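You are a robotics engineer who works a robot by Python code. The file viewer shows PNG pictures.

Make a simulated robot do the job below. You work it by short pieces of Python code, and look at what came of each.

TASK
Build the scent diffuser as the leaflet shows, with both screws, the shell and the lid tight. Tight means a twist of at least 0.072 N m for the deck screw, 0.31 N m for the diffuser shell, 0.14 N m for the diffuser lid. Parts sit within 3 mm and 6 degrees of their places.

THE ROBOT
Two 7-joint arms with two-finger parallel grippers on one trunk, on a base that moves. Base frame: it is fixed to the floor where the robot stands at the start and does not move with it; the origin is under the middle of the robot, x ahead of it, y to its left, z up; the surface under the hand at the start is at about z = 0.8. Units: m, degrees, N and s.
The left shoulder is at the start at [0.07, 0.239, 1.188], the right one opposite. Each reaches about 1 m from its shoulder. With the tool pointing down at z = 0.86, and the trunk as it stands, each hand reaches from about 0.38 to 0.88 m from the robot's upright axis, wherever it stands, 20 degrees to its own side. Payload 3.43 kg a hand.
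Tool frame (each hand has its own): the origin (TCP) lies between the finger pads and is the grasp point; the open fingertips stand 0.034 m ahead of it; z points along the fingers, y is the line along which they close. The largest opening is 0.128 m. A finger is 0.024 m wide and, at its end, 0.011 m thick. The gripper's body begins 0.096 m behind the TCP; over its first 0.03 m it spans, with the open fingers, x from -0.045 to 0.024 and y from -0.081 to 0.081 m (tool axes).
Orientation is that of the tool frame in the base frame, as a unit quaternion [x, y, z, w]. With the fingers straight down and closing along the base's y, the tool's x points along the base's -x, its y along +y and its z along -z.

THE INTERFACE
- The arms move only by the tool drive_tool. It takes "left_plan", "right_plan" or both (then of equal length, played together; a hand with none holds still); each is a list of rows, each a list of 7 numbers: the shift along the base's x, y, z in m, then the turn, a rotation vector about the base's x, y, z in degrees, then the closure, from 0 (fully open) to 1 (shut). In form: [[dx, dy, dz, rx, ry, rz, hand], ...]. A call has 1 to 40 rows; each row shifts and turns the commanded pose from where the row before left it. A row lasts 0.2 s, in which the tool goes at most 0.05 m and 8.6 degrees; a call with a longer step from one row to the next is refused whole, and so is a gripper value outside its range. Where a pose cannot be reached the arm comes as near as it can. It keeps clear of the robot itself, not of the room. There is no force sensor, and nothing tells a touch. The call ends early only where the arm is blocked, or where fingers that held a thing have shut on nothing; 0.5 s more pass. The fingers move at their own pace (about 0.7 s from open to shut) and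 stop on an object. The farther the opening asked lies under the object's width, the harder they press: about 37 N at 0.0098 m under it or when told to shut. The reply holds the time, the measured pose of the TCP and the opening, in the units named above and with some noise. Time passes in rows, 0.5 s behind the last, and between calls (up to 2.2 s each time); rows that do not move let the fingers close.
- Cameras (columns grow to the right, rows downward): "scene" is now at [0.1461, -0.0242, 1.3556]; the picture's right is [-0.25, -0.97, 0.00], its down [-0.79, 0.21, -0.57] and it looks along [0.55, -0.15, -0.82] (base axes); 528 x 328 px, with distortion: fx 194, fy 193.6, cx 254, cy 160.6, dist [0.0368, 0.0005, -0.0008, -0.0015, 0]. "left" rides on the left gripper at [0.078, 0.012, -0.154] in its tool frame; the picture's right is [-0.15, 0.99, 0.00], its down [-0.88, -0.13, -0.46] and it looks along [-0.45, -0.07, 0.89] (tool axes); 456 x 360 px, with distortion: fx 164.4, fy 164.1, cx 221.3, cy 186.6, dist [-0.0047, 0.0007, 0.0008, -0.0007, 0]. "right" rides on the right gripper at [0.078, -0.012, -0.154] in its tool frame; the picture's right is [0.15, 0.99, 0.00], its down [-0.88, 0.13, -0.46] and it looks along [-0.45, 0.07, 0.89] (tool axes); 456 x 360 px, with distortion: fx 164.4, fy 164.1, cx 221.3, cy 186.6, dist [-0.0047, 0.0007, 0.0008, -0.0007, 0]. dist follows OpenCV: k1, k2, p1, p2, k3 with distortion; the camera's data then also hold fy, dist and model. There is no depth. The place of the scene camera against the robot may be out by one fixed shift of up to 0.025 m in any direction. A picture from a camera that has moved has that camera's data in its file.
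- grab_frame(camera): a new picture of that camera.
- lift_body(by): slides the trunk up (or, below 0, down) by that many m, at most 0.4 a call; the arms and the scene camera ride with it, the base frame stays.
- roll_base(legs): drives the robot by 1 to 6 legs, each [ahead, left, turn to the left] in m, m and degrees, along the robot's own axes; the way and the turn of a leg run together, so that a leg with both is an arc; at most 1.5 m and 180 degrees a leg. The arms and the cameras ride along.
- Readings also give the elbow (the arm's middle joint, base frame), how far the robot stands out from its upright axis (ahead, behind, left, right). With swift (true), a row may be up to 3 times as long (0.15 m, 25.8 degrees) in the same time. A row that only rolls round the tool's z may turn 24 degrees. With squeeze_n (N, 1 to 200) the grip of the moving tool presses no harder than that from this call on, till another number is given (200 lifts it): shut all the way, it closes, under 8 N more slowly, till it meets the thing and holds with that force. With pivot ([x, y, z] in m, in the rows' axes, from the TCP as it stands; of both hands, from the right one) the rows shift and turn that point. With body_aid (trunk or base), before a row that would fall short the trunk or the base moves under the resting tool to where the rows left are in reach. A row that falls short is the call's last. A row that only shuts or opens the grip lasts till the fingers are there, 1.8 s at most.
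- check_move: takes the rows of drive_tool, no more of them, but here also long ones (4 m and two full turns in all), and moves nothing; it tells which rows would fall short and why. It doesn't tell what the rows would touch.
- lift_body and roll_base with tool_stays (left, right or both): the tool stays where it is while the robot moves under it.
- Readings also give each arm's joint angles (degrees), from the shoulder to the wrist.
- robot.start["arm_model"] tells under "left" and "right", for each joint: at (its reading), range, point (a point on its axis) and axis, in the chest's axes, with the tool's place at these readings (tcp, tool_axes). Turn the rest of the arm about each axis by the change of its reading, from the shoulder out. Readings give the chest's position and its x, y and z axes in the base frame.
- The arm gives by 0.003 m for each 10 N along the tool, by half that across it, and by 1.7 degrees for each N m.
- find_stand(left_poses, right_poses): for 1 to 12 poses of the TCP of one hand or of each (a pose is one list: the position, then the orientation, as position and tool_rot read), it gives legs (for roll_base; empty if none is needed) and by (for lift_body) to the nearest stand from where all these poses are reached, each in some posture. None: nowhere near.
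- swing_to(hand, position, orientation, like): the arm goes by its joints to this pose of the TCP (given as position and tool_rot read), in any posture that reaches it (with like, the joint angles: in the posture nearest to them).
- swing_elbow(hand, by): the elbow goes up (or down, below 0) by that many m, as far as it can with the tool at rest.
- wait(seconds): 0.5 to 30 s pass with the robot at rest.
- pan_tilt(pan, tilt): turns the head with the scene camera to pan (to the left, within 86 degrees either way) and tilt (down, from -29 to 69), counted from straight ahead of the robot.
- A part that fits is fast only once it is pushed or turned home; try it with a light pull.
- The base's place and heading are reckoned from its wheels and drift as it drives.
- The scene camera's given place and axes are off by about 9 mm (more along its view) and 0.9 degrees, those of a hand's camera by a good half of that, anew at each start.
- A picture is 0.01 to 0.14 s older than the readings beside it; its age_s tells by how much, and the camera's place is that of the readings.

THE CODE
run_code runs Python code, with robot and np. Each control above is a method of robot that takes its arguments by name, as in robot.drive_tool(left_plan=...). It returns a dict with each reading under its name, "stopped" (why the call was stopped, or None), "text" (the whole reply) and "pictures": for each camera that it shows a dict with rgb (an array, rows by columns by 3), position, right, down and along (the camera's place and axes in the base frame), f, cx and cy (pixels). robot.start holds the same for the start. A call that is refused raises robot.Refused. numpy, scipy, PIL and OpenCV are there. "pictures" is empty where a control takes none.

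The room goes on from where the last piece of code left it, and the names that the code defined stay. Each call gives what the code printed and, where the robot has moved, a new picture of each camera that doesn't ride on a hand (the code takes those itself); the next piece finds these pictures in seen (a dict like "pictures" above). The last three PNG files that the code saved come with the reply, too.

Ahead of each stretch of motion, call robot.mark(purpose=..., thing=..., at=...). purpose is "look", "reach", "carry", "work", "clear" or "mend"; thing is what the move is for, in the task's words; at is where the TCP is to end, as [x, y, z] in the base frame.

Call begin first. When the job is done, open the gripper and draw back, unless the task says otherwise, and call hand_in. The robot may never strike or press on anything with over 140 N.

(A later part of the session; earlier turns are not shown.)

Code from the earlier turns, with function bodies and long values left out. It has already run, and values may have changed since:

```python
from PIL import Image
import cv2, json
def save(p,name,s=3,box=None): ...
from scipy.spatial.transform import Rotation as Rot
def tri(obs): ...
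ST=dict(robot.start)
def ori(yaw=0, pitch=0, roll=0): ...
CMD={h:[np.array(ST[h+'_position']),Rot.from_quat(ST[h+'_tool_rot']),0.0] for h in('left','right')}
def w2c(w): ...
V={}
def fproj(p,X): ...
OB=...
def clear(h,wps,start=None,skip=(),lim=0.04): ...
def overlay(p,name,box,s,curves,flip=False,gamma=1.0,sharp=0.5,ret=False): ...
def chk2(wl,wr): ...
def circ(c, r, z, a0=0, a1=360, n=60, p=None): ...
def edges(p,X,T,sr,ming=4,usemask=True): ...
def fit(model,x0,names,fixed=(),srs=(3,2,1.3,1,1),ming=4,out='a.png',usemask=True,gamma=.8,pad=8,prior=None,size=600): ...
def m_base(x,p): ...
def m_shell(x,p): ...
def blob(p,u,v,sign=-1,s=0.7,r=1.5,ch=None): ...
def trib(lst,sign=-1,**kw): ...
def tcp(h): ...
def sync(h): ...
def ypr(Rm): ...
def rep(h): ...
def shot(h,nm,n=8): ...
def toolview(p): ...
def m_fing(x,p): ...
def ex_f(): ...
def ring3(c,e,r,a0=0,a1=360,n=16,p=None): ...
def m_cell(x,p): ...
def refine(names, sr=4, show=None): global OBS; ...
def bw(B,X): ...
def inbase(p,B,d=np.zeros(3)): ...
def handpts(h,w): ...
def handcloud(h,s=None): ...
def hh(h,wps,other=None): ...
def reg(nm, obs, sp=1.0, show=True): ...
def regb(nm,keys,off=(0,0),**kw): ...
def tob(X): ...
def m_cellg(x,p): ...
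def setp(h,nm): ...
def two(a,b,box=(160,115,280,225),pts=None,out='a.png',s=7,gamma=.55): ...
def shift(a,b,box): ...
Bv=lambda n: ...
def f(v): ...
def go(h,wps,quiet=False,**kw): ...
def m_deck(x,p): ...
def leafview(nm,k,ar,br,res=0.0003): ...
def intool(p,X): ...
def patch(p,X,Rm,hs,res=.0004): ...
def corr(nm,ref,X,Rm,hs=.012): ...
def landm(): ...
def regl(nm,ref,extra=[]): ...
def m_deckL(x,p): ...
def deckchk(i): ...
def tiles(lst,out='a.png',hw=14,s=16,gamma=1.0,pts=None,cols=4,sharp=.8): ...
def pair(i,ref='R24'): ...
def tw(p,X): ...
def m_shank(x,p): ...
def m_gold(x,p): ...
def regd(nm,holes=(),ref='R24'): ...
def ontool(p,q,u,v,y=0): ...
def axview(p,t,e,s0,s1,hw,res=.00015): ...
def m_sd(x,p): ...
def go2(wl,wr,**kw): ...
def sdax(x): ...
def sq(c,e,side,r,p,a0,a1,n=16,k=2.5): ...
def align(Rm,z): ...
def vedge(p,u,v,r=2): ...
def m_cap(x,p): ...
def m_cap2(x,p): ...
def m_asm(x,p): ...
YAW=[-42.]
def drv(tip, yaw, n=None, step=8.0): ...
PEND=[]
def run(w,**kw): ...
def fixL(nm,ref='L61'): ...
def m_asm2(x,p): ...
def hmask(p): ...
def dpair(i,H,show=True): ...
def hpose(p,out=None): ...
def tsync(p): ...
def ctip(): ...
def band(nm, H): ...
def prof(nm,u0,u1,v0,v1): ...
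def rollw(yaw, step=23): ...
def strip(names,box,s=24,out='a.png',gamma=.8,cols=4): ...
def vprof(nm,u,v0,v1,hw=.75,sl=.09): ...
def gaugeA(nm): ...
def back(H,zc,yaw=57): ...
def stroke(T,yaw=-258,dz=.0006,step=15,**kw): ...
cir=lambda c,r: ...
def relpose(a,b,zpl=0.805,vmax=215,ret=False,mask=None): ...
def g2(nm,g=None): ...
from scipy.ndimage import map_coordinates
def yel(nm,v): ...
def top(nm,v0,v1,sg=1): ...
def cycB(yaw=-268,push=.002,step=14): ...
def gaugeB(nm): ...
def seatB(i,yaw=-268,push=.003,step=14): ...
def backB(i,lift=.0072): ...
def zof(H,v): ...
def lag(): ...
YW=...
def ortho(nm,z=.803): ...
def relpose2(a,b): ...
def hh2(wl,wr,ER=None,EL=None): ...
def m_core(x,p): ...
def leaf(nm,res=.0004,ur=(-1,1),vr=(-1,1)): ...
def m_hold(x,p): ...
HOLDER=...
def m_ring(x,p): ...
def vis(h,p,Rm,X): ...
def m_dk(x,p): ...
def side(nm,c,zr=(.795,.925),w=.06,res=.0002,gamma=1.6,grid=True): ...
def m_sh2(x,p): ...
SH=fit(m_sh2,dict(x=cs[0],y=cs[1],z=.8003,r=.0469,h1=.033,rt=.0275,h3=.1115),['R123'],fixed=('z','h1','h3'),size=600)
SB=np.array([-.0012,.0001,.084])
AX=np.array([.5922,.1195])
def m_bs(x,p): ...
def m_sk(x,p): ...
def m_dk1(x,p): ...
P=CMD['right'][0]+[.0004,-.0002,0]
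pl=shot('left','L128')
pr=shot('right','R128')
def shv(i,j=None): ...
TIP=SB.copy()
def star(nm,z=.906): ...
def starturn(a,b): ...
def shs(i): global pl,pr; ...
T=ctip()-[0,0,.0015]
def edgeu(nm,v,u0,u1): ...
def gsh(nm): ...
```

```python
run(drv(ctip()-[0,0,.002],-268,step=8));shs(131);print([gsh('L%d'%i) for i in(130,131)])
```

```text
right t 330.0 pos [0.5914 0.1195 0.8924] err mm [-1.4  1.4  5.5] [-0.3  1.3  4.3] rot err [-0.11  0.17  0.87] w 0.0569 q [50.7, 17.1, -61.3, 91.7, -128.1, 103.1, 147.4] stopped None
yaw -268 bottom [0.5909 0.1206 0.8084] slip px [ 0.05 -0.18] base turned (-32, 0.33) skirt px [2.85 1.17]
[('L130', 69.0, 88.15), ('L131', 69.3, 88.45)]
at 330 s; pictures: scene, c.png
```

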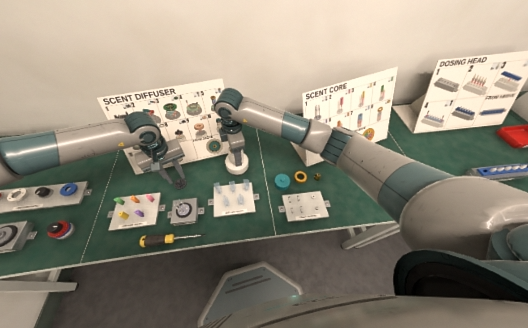

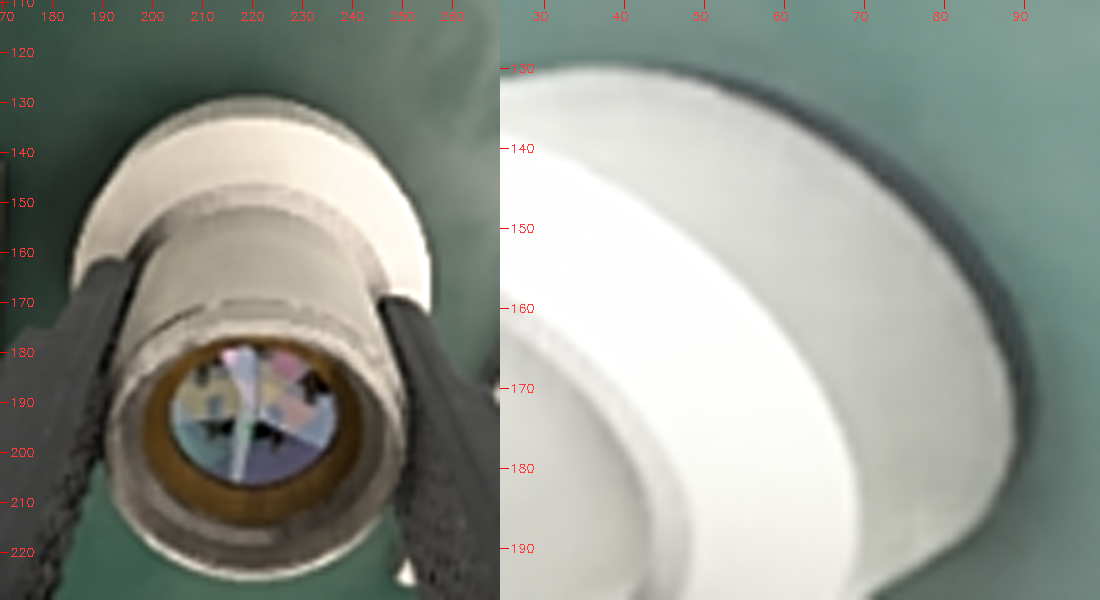

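```python
# commanded place at which the hand stands on the shell's axis
AC=np.array([ctip()[0],ctip()[1]]);print(AC,CMD['right'][0])
R0=CMD['right'][1]
go('right',[dict(p=[*CMD['right'][0][:2],.8915],n=1),dict(c=w2c(.074),n=1),dict(p=[*AC,.8925],n=1)]+[dict(R=Rot.from_euler('z',288*i/13,degrees=True)*R0,n=1) for i in range(1,14)]);YAW[0]=20
pr=shot('right','R132');pl=shot('left','L132');print(gsh('L132'))
x=fit(m_sh2,{**SH,'x':.591,'y':.12,'z':.8083},['R132'],fixed=('h1','h3','r','rt'),size=600,prior=dict(z=.001))
print(intool(pr,[[x['x'],x['y'],x['z']],[x['x'],x['y'],.9118]]))
```

```text
[0.5926 0.1193] [0.5927 0.1181 0.8869]
right t 334.0 pos [0.5919 0.1186 0.8911] err mm [-0.7 -0.7 -1.4] [ 1.1  1.6 -1.4] rot err [0.34 0.05 0.44] w 0.0735 q [75.5, 21.5, -99.4, 92.3, -104.5, 75.8, -126.8] stopped None
('L132', 69.25, 88.5)
fit x=0.5928(0.1), y=0.1196(0.2), z=0.8061(0.3) med res 0.11 n 44
[[-0.001   0.0001  0.085 ]
 [-0.0012  0.0007 -0.0207]]
at 334 s; pictures: scene, a.png
```

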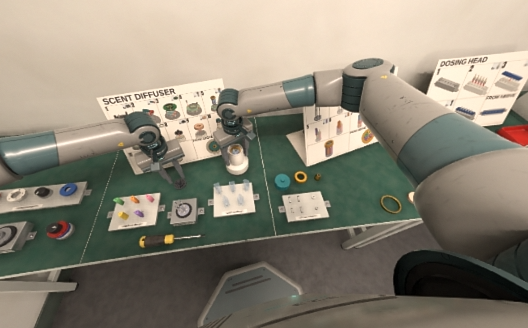

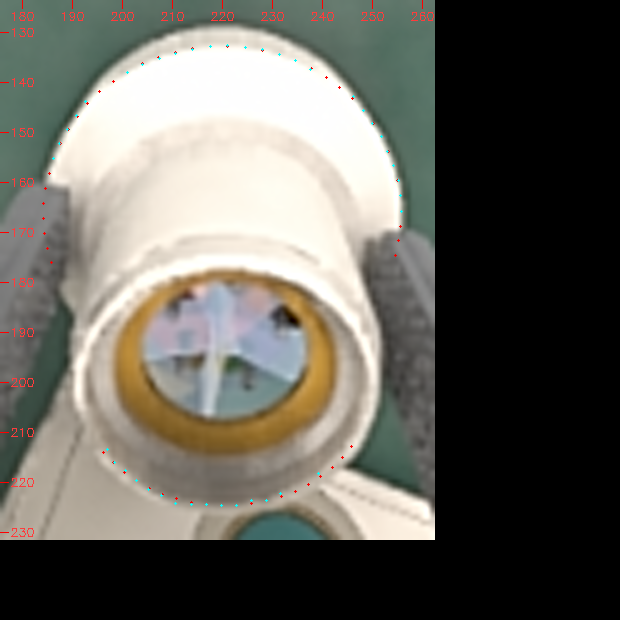

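```python
P=CMD['right'][0]+CMD['right'][1].apply([-.001,.0001,0])
go('right',[dict(p=P,c=w2c(.068),n=1),dict(c=1,n=1)],quiet=True)
SB=np.array([-.0002,0,.0843]);TIP=SB*[0,0,1];PEND.clear()
T=ctip()-[0,0,.007]
run(drv(T,20,n=2)+drv(T-[0,0,.0008],-52,step=8));shs(133);print([gsh('L%d'%i) for i in(132,133)])
```

```text
right t 337.8 pos [0.5933 0.1198 0.8911] err mm [-0.2  0.   6.4] [-1.5  1.3  6.3] rot err [ 0.09 -0.19  0.69] w 0.0575 q [70.8, 21.6, -92.5, 91.6, -108.5, 81.0, -56.9] stopped None
yaw -52 bottom [0.5938 0.1197 0.8068] slip px [-0.75 -0.08] base turned (-68, 0.36) skirt px [4.26 0.96]
[('L132', 69.25, 88.5), ('L133', 70.55, 89.45)]
at 338 s; pictures: scene, c.png
```

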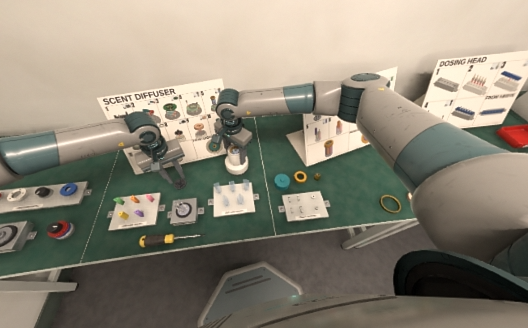

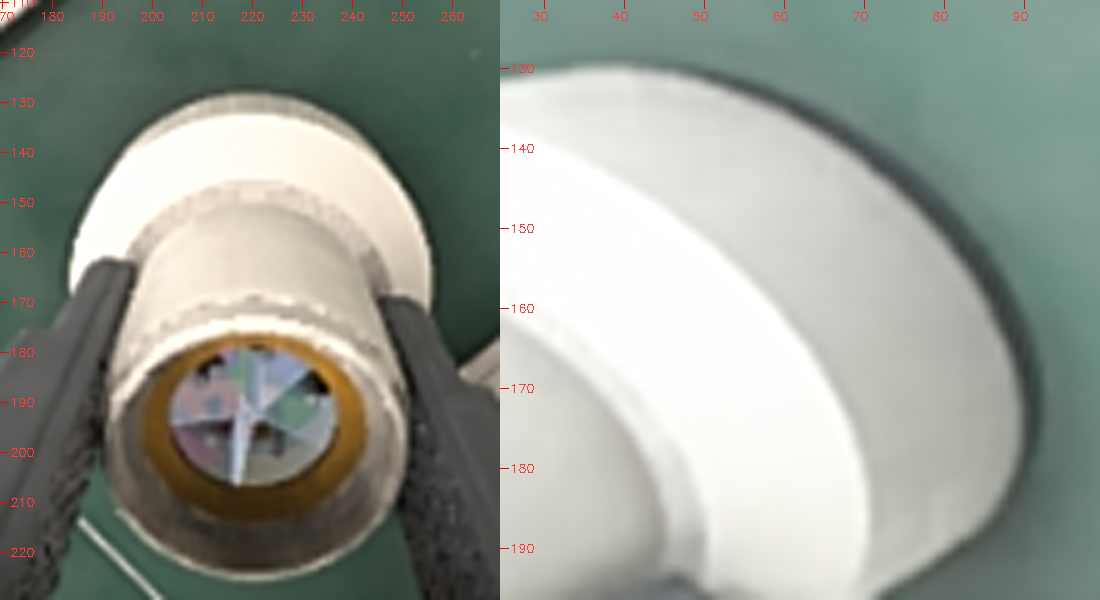

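```python
i=134;names=['R133']
for k in range(4):
    run(drv(ctip()-[0,0,.002 if k==0 else .0004],YAW[0]-36,step=7.5));shs(i);print(gsh('L%d'%i));names.append('R%d'%i);i+=1
    if lag()>1.15: break
strip(names,(196,172,244,218),s=7,cols=5)
```

```text
right t 339.2 pos [0.5918 0.1191 0.889 ] err mm [-1.7 -0.7  6.3] [-1.6  1.2  7.9] rot err [-0.   -0.16  0.87] w 0.0575 q [68.1, 21.6, -88.5, 91.6, -110.9, 83.9, -22.1] stopped None
yaw -88 bottom [0.5921 0.1189 0.8047] slip px [-0.4  -0.14] base turned (-149, 0.39) skirt px [4.41 1.  ]
('L134', 70.6, 89.55)
right t 340.6 pos [0.5945 0.1204 0.8908] err mm [1.  0.7 8.5] [0.3 2.  7.4] rot err [-0.05 -0.28  2.2 ] w 0.0575 q [65.2, 21.3, -84.2, 91.3, -113.4, 87.0, 11.2] stopped None
yaw -124 bottom [0.5948 0.1202 0.8065] slip px [ 0.21 -0.96] base turned (-151, 0.29) skirt px [5.36 1.49]
('L135', 71.75, 90.35)
at 341 s; pictures: scene, c.png, a.png
```

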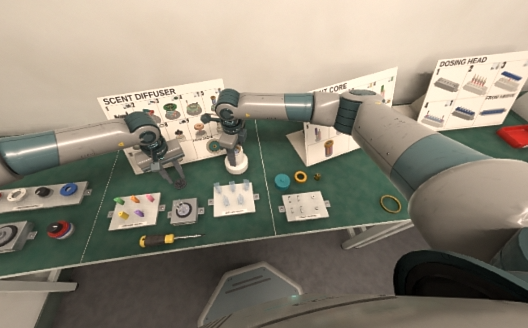

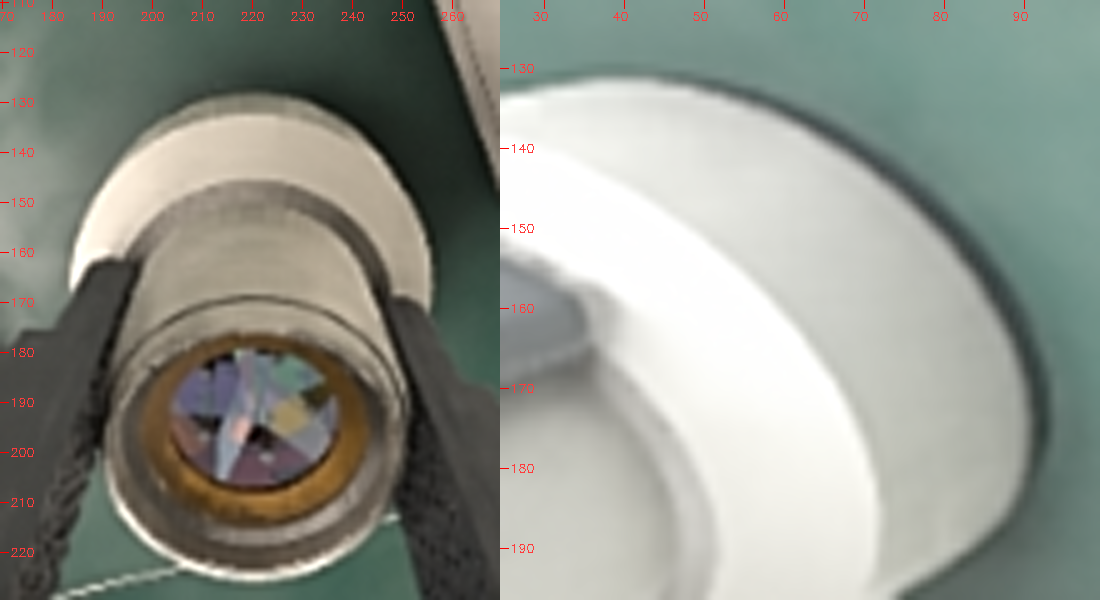

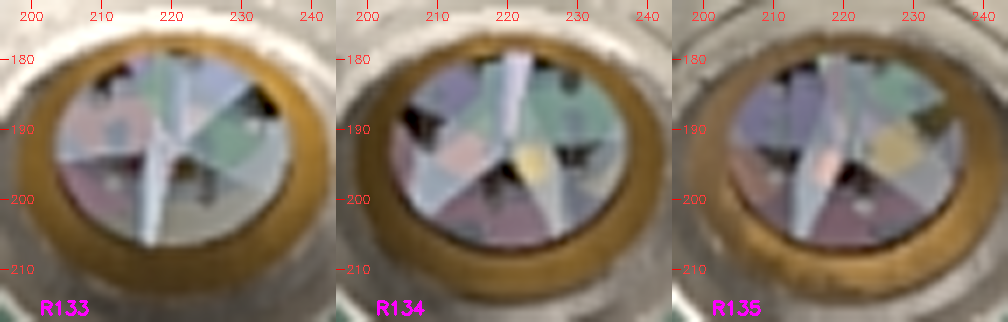

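```python
print(relpose2.__name__);YW.update({133:-52,134:-88,135:-124});print(relpose2('R133','R134'),relpose2('R134','R135'))
H2=fit(m_hold,HOLDER,['L135'],fixed=('r','z0','z1','rs'),size=400,srs=(2,1.3,1,1),ming=2)
print('holder in tool',intool(V['L135'],[[H2['x'],H2['y'],.8049]]))
AX=np.array([.5938,.1205]);OB.pop('core',None);OB['shell']=('c',list(AX),.047,.85);OB['neck']=('c',list(AX),.029,.918);OB['asm']=('c',AX,.0465,.81)
OB['pad']=('c',[.28,-.51],.025,.815);OB['nozzle']=('c',[.453,-.186],.013,.83)
R0=CMD['right'][1];p0=CMD['right'][0];setp('left','L135')
pg=np.array([.283,-.3928,.836])
wr=[dict(p=[*p0[:2],.8885],R=ori(-122.5),n=2),dict(c=w2c(.078),n=1),dict(n=1),dict(p=[*p0[:2],.95],n=2),dict(p=[p0[0]-.015,p0[1]-.018,.972],n=1),dict(p=[.40,-.14,.95],c=w2c(.09),n=7),dict(p=pg+[.01,.03,.06],n=6),dict(p=pg+[0,0,.03],n=2)]
wl=[dict(n=6),dict(p=[H2['x'],H2['y'],.855],c=w2c(.03),n=2),dict(p=[H2['x'],H2['y'],.8418],c=w2c(.024),n=2)]
clear('right',wr);clear('left',wl);chk2(wl,wr)
```

```text
relpose2
('R133', 'R134', 'extra lag', 0.115, 'sd', 0.134, 14, 0.09) ('R134', 'R135', 'extra lag', 1.562, 'sd', 0.146, 19, 0.21)
fit x=0.5672(0.1), y=0.3576(0.2) med res 0.11 n 39
holder in tool [[-0.002   0.0013  0.0783]]
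right 22 rows; near: {'shell': (-0.0, 'finger', 0), 'neck': (-0.028, 'finger', 1), 'asm': (0.04, 'finger', 0), 'table': (0.032, 'finger', 21)}
left 10 rows; near: {'wicks': (0.038, 'finger', 6), 'holder': (-0.012, 'finger', 9), 'table': (0.008, 'finger', 9)}
22 every row is in reach
at 341 s; pictures: scene, a.png
```

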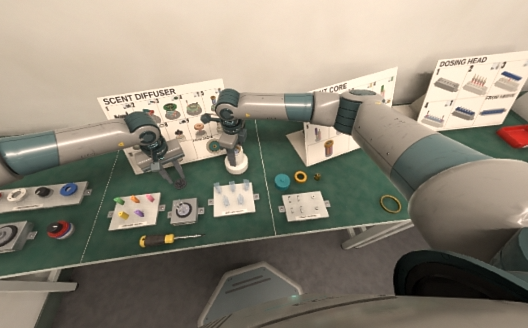

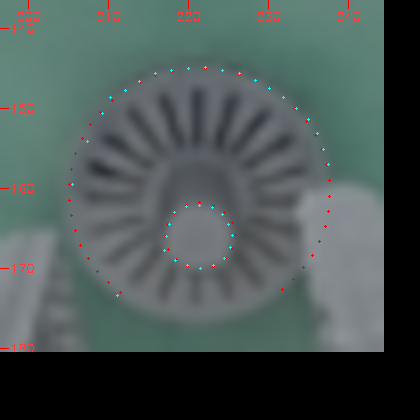

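```python
robot.mark(purpose='reach',thing='brass ring',at=[float(v) for v in pg])
wl[0]=dict(n=16)
go2(wl,wr)
pr=shot('right','R136');pl=shot('left','L136')
def m_ring(x,p):
    c=(x['x'],x['y']);return [circ(c,x['r'],x['z1'],0,360,48,p),circ(c,x['ri'],x['z1'],0,360,48,p)]
RG_=fit(m_ring,dict(x=.283,y=-.3928,r=.035,ri=.030,z1=.8083),['R136'],fixed=('z1',),size=600,srs=(1.5,1.3,1,1))
save(pr,'b.png',2)
h=fit(m_hold,H2,['L136'],fixed=('r','z0','z1','rs'),size=400,srs=(2,1.3,1,1),ming=2,out='c.png');print('holder in tool',intool(pl,[[h['x'],h['y'],.8049]]))
```

```text
left t 346.5 pos [0.5686 0.3575 0.8406] err mm [ 1.4 -0.  -1.2] [-0.5 -1.3 -0.7] rot err [ 0.09  0.49 -0.31] w 0.0243 q [68.3, 34.7, -97.3, 96.9, -110.5, 73.3, -99.0] stopped None
right t 346.5 pos [ 0.2808 -0.3932  0.8663] err mm [-2.2 -0.4  0.3] [-0.9  0.7  0.3] rot err [ 0.03 -0.27  0.41] w 0.0884 q [47.0, 96.9, -93.5, 118.8, -112.1, 47.6, -27.6] stopped None
fit x=0.2821(0.1), y=-0.3953(0.1), r=0.0339(0.1), ri=0.0294(0.1) med res 0.1 n 99
fit x=0.5670(0.2), y=0.3575(0.2) med res 0.11 n 29
holder in tool [[0.0012 0.0003 0.0358]]
at 347 s; pictures: scene, a.png, b.png, c.png
```

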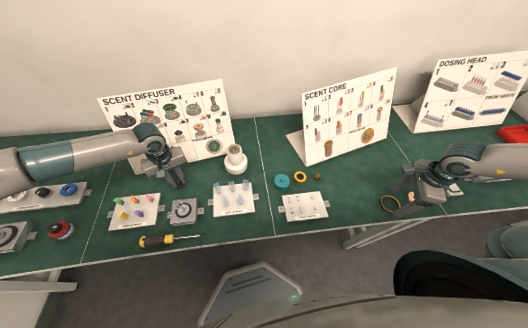

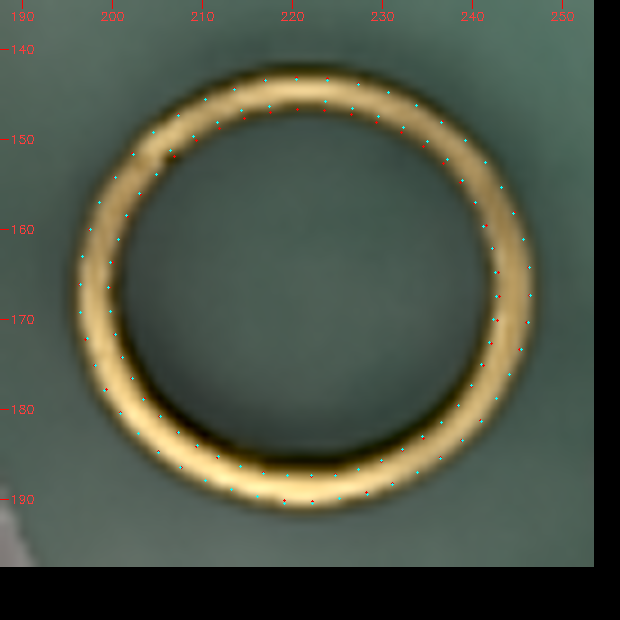

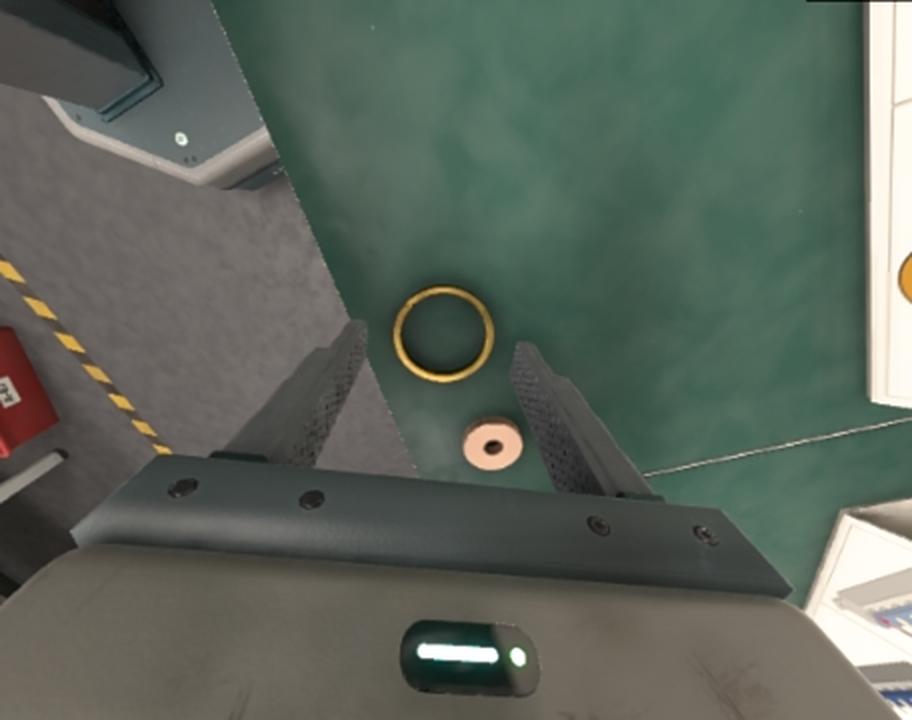

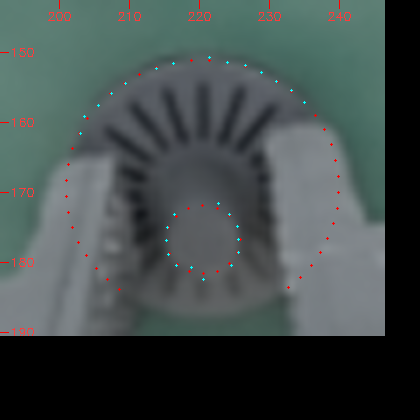

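```python
def topv(nm,c,z,w=.042,res=.0002,gamma=.7):
    p=V[nm];xs=np.arange(w,-w,-res);P=np.stack([c[0]+xs[:,None]+0*xs[None],c[1]+xs[None]+0*xs[:,None],np.full((len(xs),len(xs)),z)],-1);uv=fproj(p,P.reshape(-1,3)).astype(np.float32).reshape(len(xs),len(xs),2)
    im=(255*(np.clip(cv2.remap(p['flt'].astype(np.float32),uv[...,0],uv[...,1],cv2.INTER_CUBIC),0,255)/255)**gamma).astype(np.uint8).copy();cv2.putText(im,nm,(5,im.shape[0]-8),0,.6,(255,0,255),2);return im
c=[RG_['x'],RG_['y']]
Image.fromarray(np.hstack([topv(n,c,.8083) for n in('R136','R117','R118','R47')])).save('a.png')
X,e=tri([(V['R136'],246.5,223.3),(V['L53'],288.5,22)]);print(X,e)
def m_pad(x,p):
    c=(x['x'],x['y']);return [circ(c,x['r'],x['z1'],100,260,24,p),circ(c,x['ri'],x['z1'],0,360,16,p),circ(c,x['r'],x['z0'],-60,60,14,p)]
PAD=fit(m_pad,dict(x=X[0],y=X[1],r=.022,ri=.007,z1=.811,z0=.8003),['R136','L53','S0'],fixed=('z0',),size=400,out='b.png',usemask=False)
```

```text
[ 0.2818 -0.4958  0.8125] [np.float64(0.0003418664768401265), np.float64(0.00034186647684016774)]
fit x=0.2810(0.2), y=-0.4963(0.3), r=0.0231(0.2), ri=0.0074(0.2), z1=0.8123(0.3) med res 0.19 n 155
at 347 s; pictures: a.png, b.png
```

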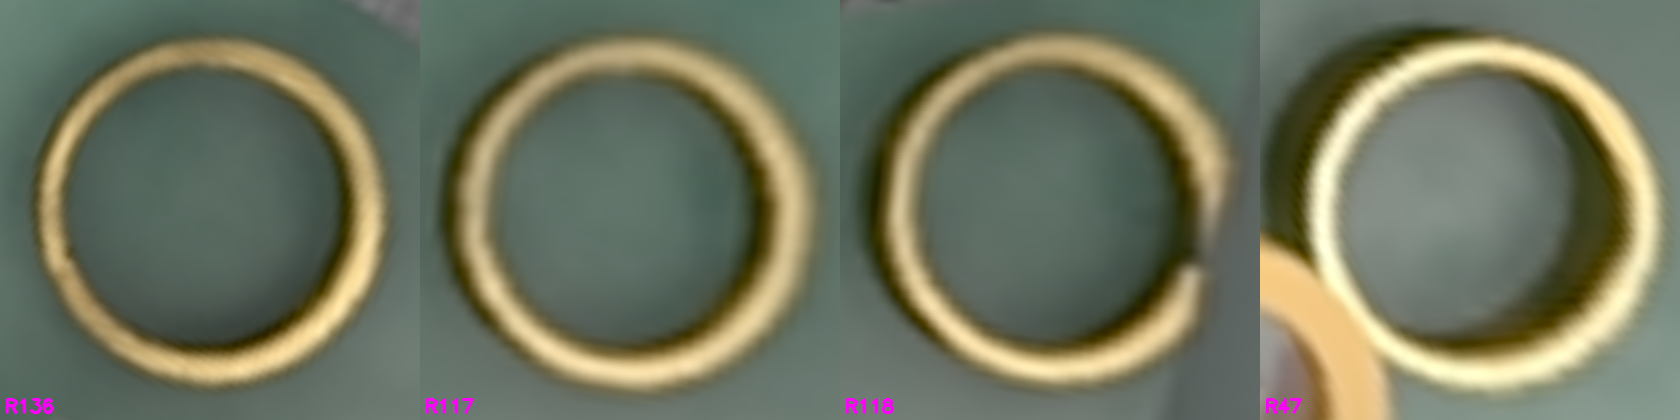

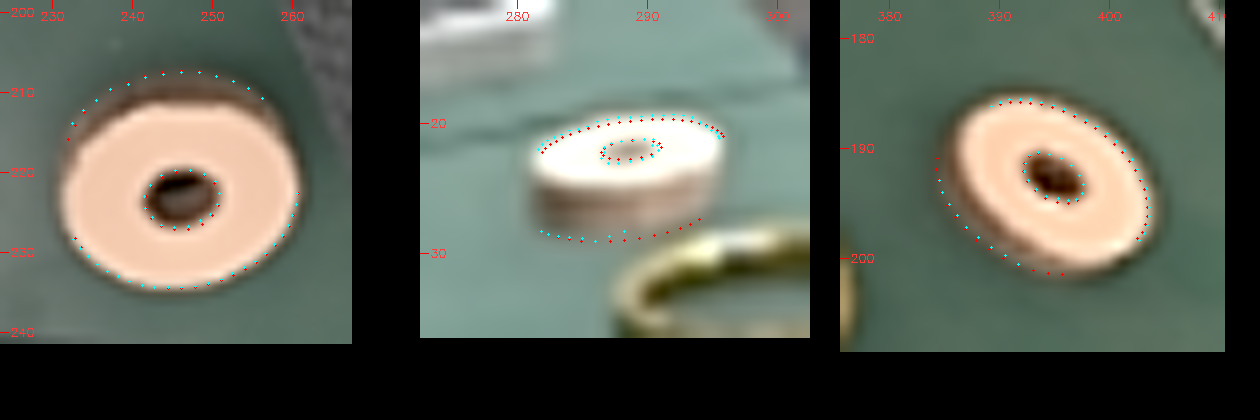

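```python
setp('right','R136');pg=np.array([RG_['x'],RG_['y'],.8356]);RR=Rot.from_rotvec(np.radians([0,.2,0]))*CMD['right'][1]
wr=[dict(p=pg+[0,0,.01],R=RR,c=w2c(.084),n=2),dict(p=pg,c=w2c(.08),n=2),dict(n=1),dict(c=1,n=1)]
wl=[dict(n=5),dict(c=1,n=1)]
go2(wl,wr,squeeze_n=25)
pr=shot('right','R137');pl=shot('left','L137')
x=fit(m_ring,RG_,['R137'],fixed=('z1',),size=500,srs=(1.5,1.3,1,1));print('ring top in tool',intool(pr,[[x['x'],x['y'],.8083]]))
h=fit(m_hold,H2,['L137'],fixed=('r','z0','z1','rs'),size=400,srs=(2,1.3,1,1),ming=2,out='c.png');print('holder in tool',intool(pl,[[h['x'],h['y'],.8049]]))
```

```text
left t 348.9 pos [0.5682 0.3579 0.8419] err mm [1.1 0.3 0.1] [ 0.5  0.5 -1.6] rot err [-0.02  0.24 -0.25] w 0.0124 q [68.2, 34.9, -97.3, 97.2, -110.9, 73.2, -98.8] stopped None
right t 348.9 pos [ 0.2854 -0.3954  0.8344] err mm [ 3.3 -0.1 -1.2] [ 2.8  1.1 -1.3] rot err [-0.19 -0.52  0.5 ] w 0.0659 q [45.0, 93.4, -95.1, 115.4, -115.2, 44.6, -25.3] stopped None
fit x=0.2845(0.1), y=-0.3972(0.1), r=0.0341(0.1), ri=0.0300(0.1) med res 0.2 n 71
ring top in tool [[-0.002   0.      0.0261]]
fit x=0.5668(0.2), y=0.3581(0.5) med res 0.11 n 15
holder in tool [[0.0011 0.0005 0.037 ]]
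at 349 s; pictures: scene, a.png, c.png
```

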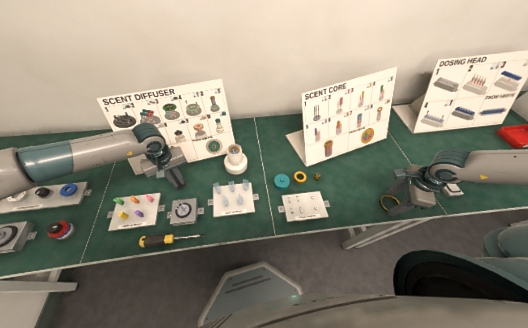

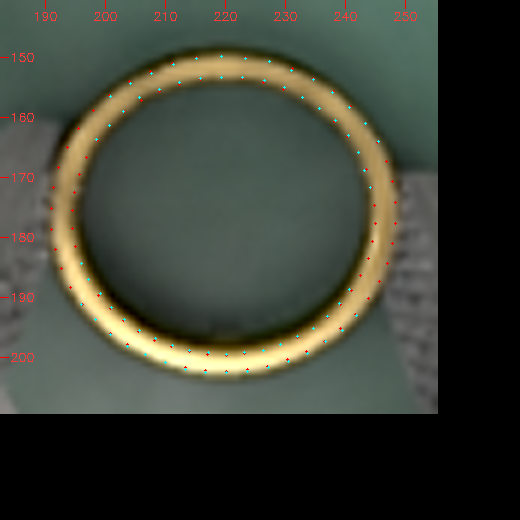

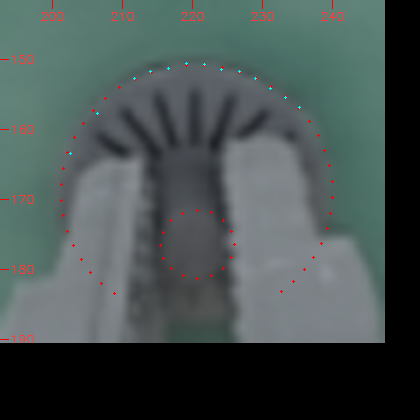

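```python
RT=np.array([-.002,0,.0263]);setp('right','R137');p0=CMD['right'][0];RA=ori(-115);t=np.r_[AX,.9305]-RA.apply(RT)
wr=[dict(p=p0+[.002,.004,.025],n=2),dict(p=[.335,-.30,.925],n=3),dict(p=[.46,-.07,.975],R=RA,n=7),dict(p=t+[-.012,-.018,.024],n=6),dict(p=t+[0,0,.008],n=2),dict(p=t,n=1)]
pL=CMD['left'][0]
wl=[dict(p=pL+[0,0,.02],n=2),dict(p=[.572,.35,.98],n=4)]
clear('right',wr);clear('left',wl);hh2(wl,wr)
robot.mark(purpose='carry',thing='brass ring',at=[*map(float,AX),.889])
go2(wl,wr)
pr=shot('right','R138');pl=shot('left','L138')
save(pr,'a.png',8,(175,125,265,215));save(pl,'b.png',2)
```

```text
right 21 rows; near: {'table': (0.007, 'finger', 0), 'neck': (0.005, 'finger', 20)}
left 6 rows; near: {'holder': (-0.012, 'finger', 0), 'table': (0.013, 'finger', 0)}
hand-hand [0.616 0.614 0.578 0.543 0.507 0.469 0.432 0.395 0.358 0.321 0.285 0.248
 0.214 0.181 0.148 0.117 0.089 0.066 0.058 0.05  0.05 ]
left t 354.5 pos [0.5716 0.3517 0.9783] err mm [-0.4  1.7 -1.7] [-1.   1.3 -2.5] rot err [ 0.01  0.26 -0.37] w 0.0124 q [78.9, 37.2, -92.0, 106.7, -101.0, 84.3, -95.2] stopped None
right t 354.5 pos [0.593  0.124  0.9554] err mm [-1.6  1.6 -1.4] [-1.1  1.9 -1.2] rot err [-0.13 -0.55  0.42] w 0.0659 q [69.6, 21.7, -81.2, 96.1, -109.4, 92.7, 6.9] stopped None
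at 354 s; pictures: scene, a.png, b.png
```

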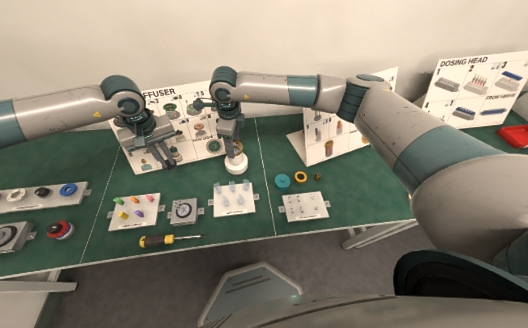

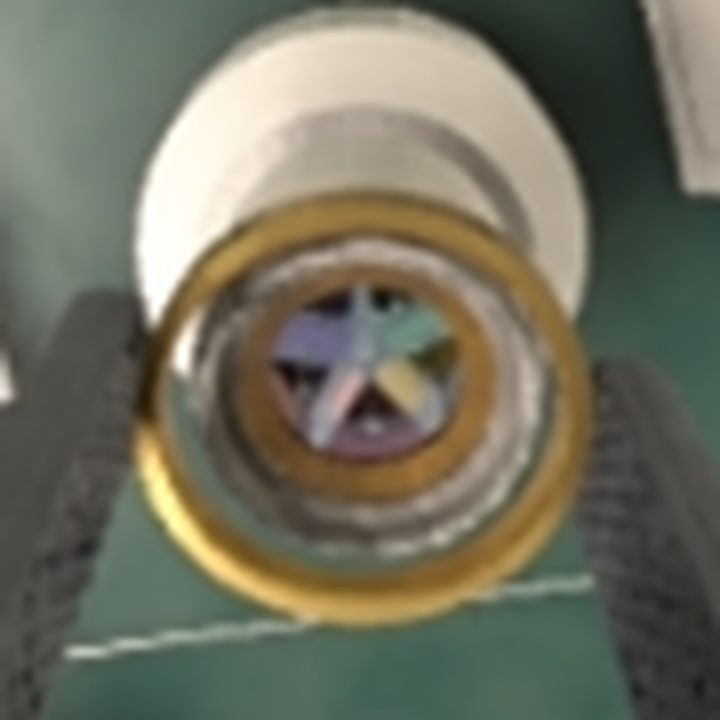

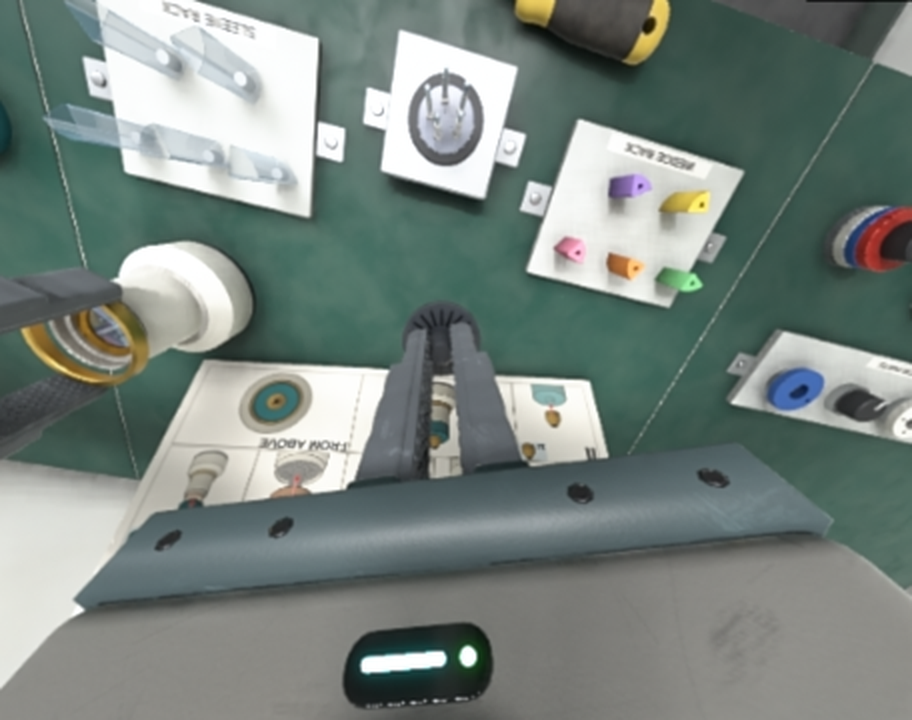

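```python
def m_sh3(x,p):
    c=(x['x'],x['y']);z=x['z']
    return [circ(c,x['r'],z+x['h1'],45,95,14,p),circ(c,x['r'],z+x['h1'],-95,-45,14,p),circ(c,x['r'],z+x['h1'],-40,40,14,p),circ(c,x['rt'],z+x['h3'],100,260,24,p)]
S3=fit(m_sh3,{**SH,'x':AX[0],'y':AX[1],'z':.8063},['R138'],fixed=('h1','h3','r','rt'),size=600,prior=dict(z=.0005),srs=(2,1.3,1,1))
rt_=tw(pr,RT)[0]
x=fit(m_ring,dict(x=rt_[0],y=rt_[1],z1=rt_[2],r=.0341,ri=.030),['R138'],fixed=('z1',),size=500,srs=(1,1,1),out='b.png')
print(rt_,'off',(rt_[:2]-[S3['x'],S3['y']])*1e3,(x['x']-S3['x'])*1e3,(x['y']-S3['y'])*1e3)
S4=fit(m_sh3,S3,['L138'],fixed=('h1','h3','r','rt','z'),out=None,srs=(2,1.3,1,1));d=np.array([S4['x']-S3['x'],S4['y']-S3['y'],0])
overlay(pl,'c.png',(5,130,95,200),10,[fproj(pl,cir(rt_+d,.032)[::4]),fproj(pl,cir(np.array([S4['x'],S4['y'],S3['z']+.1115]),.027)[::4])])
```

```text
fit x=0.5930(0.1), y=0.1202(0.2), z=0.8064(0.4) med res 0.1 n 60
fit x=0.5926(0.2), y=0.1218(0.2), r=0.0343(0.2), ri=0.0304(0.2) med res 0.19 n 52
[0.5924 0.1221 0.9291] off [-0.5702  1.882 ] -0.38675614767202937 1.6188554894083496
fit x=0.5958(0.2), y=0.1198(0.2) med res 0.21 n 55
at 354 s; pictures: a.png, b.png, c.png
```

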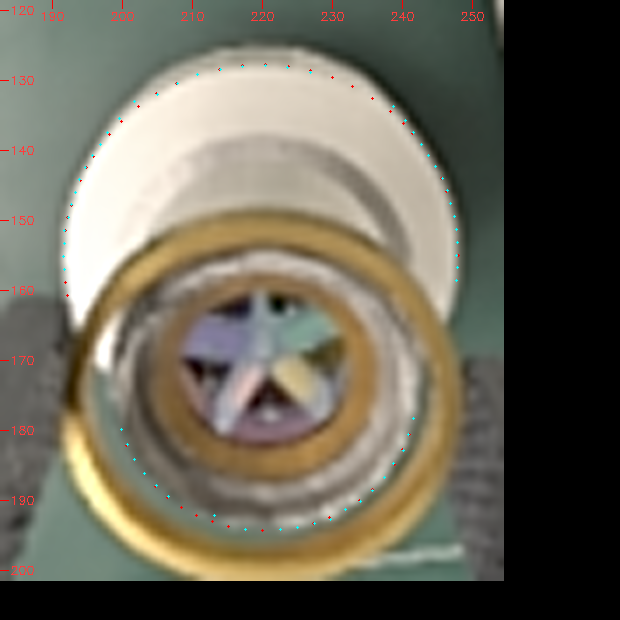

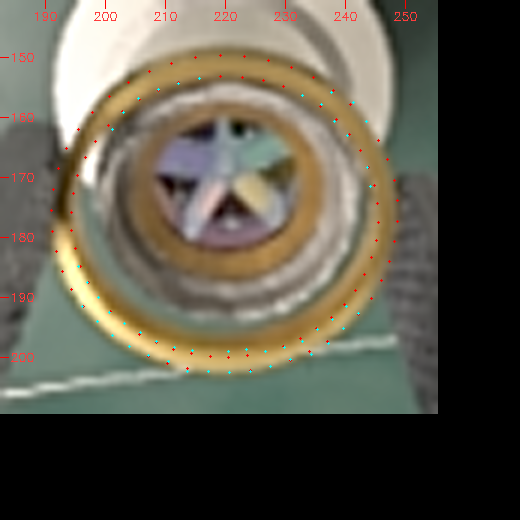

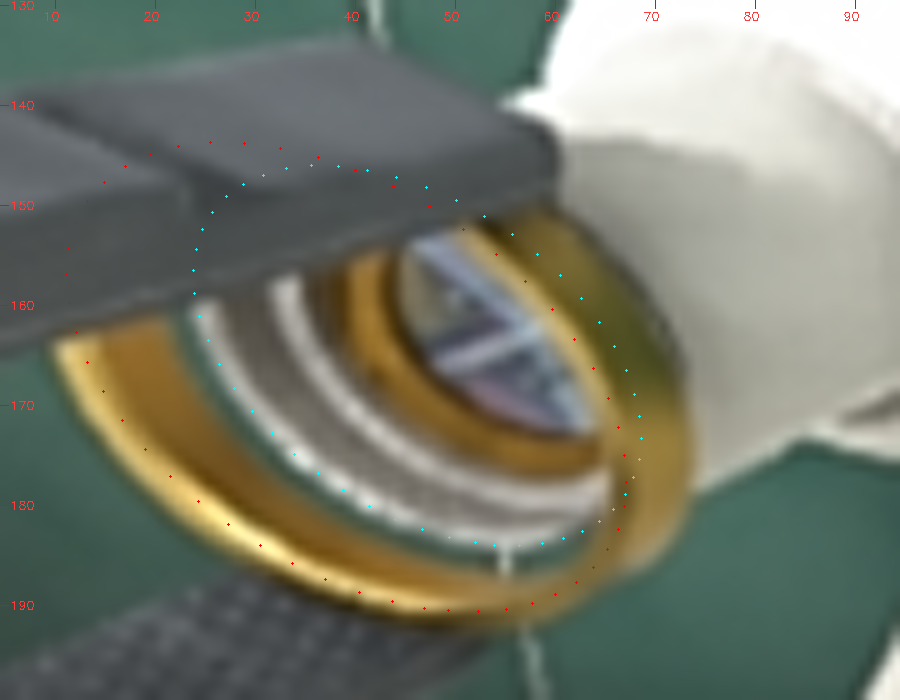

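```python
P=CMD['right'][0]+[.0005,-.0016,0]
go('right',[dict(p=P-[0,0,.002],n=1),dict(p=P-[0,0,.0105],n=2)])
pr=shot('right','R139');pl=shot('left','L139')
S3=fit(m_sh3,S3,['R139'],fixed=('h1','h3','r','rt'),size=600,prior=dict(z=.0005),srs=(2,1.3,1,1))
rt_=tw(pr,RT)[0];print(rt_,'off',(rt_[:2]-[S3['x'],S3['y']])*1e3)
save(pl,'c.png',10,(5,130,95,200))
```

```text
right t 355.5 pos [0.5943 0.1217 0.946 ] err mm [-0.8  1.  -0.3] [0.2 1.5 0.9] rot err [-0.17 -0.52  0.35] w 0.0659 q [69.0, 22.0, -81.6, 95.7, -110.1, 91.9, 6.4] stopped None
fit x=0.5939(0.1), y=0.1206(0.2), z=0.8071(0.4) med res 0.1 n 61
[0.5937 0.1198 0.9197] off [-0.2058 -0.8636]
at 355 s; pictures: scene, a.png, c.png
```

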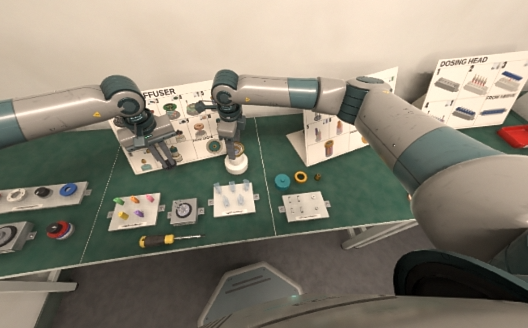

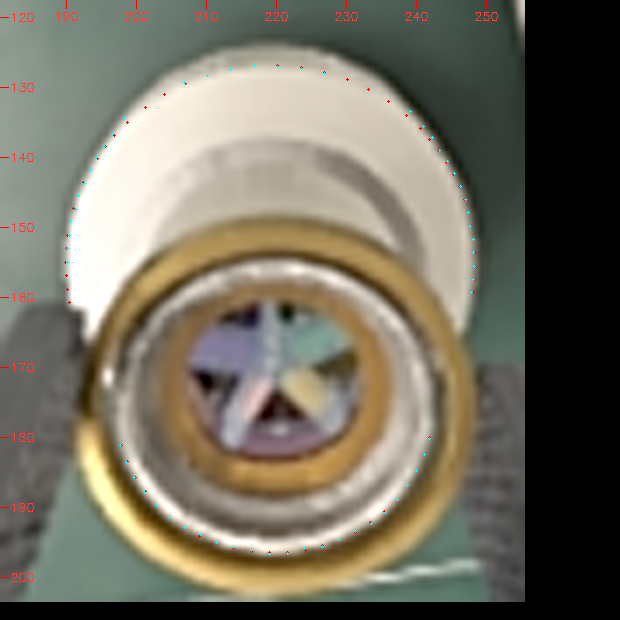

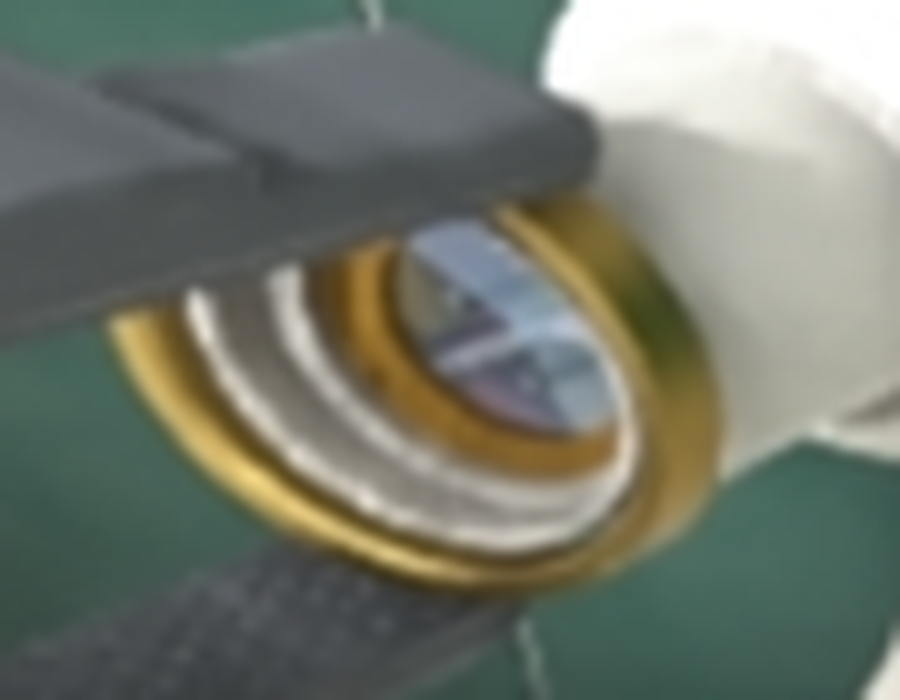

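```python
P=CMD['right'][0]+[.0001,.0005,0]
go('right',[dict(p=P-[0,0,.001],n=1),dict(p=P-[0,0,.008],n=2)])
pr=shot('right','R140');pl=shot('left','L140')
S3=fit(m_sh3,S3,['R140'],fixed=('h1','h3','r','rt'),size=600,prior=dict(z=.0005),srs=(2,1.3,1,1))
rt_=tw(pr,RT)[0];print(rt_,'off',(rt_[:2]-[S3['x'],S3['y']])*1e3,shift('L139','L140',(25,128,66,156)),shift('L138','L139',(20,128,62,156)),shift('L139','L140',(85,118,130,180)))
save(pl,'c.png',10,(5,130,95,200))
```

```text
right t 356.4 pos [0.5941 0.1221 0.9378] err mm [-1.1  0.9 -0.5] [-1.7  1.3  0.2] rot err [-0.17 -0.45  0.42] w 0.0659 q [68.4, 21.9, -82.0, 95.2, -110.7, 91.3, 6.2] stopped None
fit x=0.5939(0.1), y=0.1207(0.2), z=0.8067(0.3) med res 0.1 n 56
[0.5935 0.1202 0.9115] off [-0.3557 -0.5466] (array([ 1.96, -2.61]), 0.879) (array([ 1.53, -2.78]), 0.881) (array([ 0.19, -0.06]), 0.997)
at 356 s; pictures: scene, a.png, c.png
```

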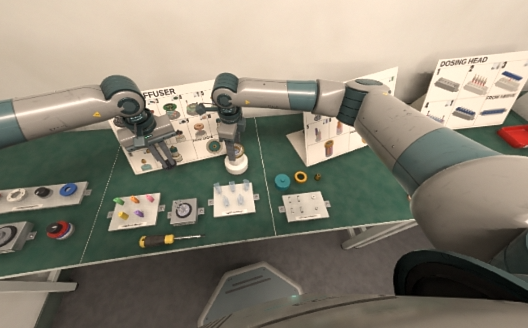

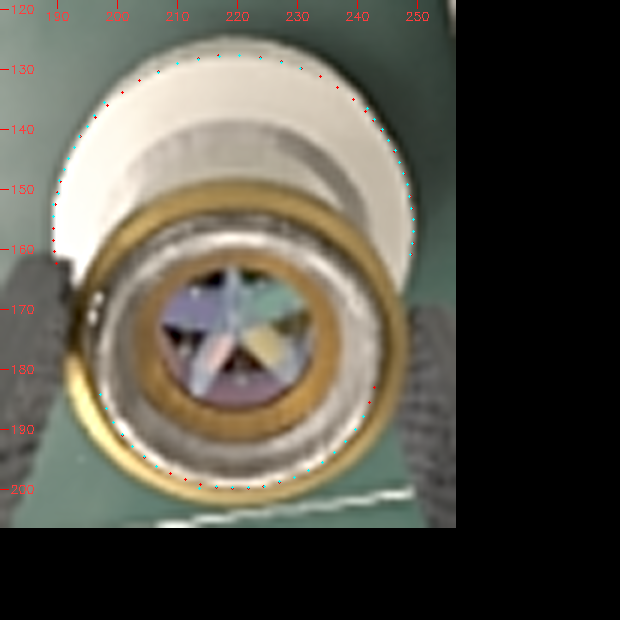

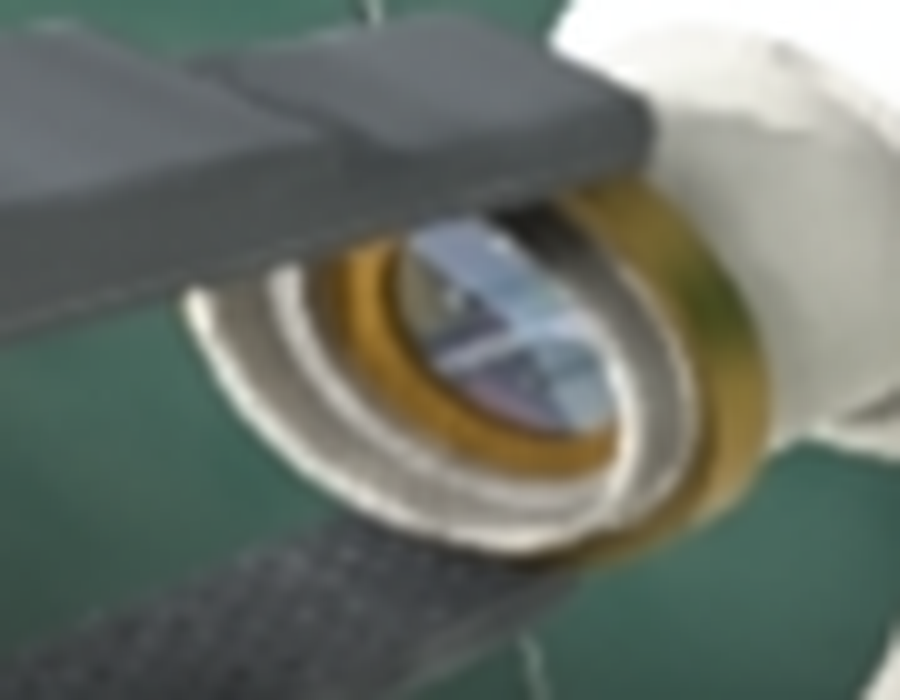

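```python
P=CMD['right'][0]+[.0002,.0002,0]
go('right',[dict(p=[*P[:2],.897],n=4),dict(p=[*P[:2],.8835],n=3)])
pr=shot('right','R141');pl=shot('left','L141')
robot.mark(purpose='work',thing='brass ring',at=[*map(float,AX),.891])
zh=.5*(pr['tcp'][2]+ST['right_position'][2]);print(zh)
assert zh<.892
go('right',[dict(p=[*P[:2],zh+.0028],n=3)])
pr=shot('right','R142');pl=shot('left','L142')
print('ring/finger',shift('L141','L142',(50,118,92,140)),'skirt',shift('L141','L142',(112,125,132,175)),'shell in R',shift('R141','R142',(198,178,243,215)))
strip(['L141','L142'],(45,110,135,190),s=8,gamma=1)
```

```text
right t 358.1 pos [0.5936 0.1227 0.891 ] err mm [-1.8  1.3  7.5] [-2.1  1.8  6.4] rot err [-0.12 -0.39  0.37] w 0.0659 q [65.0, 21.0, -83.9, 91.4, -113.9, 87.3, 4.2] stopped None
0.8904558178652955
right t 359.2 pos [0.5944 0.1228 0.8926] err mm [-1.   1.4 -0.7] [-1.3  2.6 -0.5] rot err [-0.18 -0.49  0.34] w 0.0659 q [65.3, 21.1, -83.8, 92.0, -113.9, 87.7, 4.7] stopped None
ring/finger (array([-0.86, -0.2 ]), 0.995) skirt (array([-0.16, -0.32]), 0.999) shell in R (array([-0.08, -1.25]), 0.941)
at 359 s; pictures: scene, a.png
```

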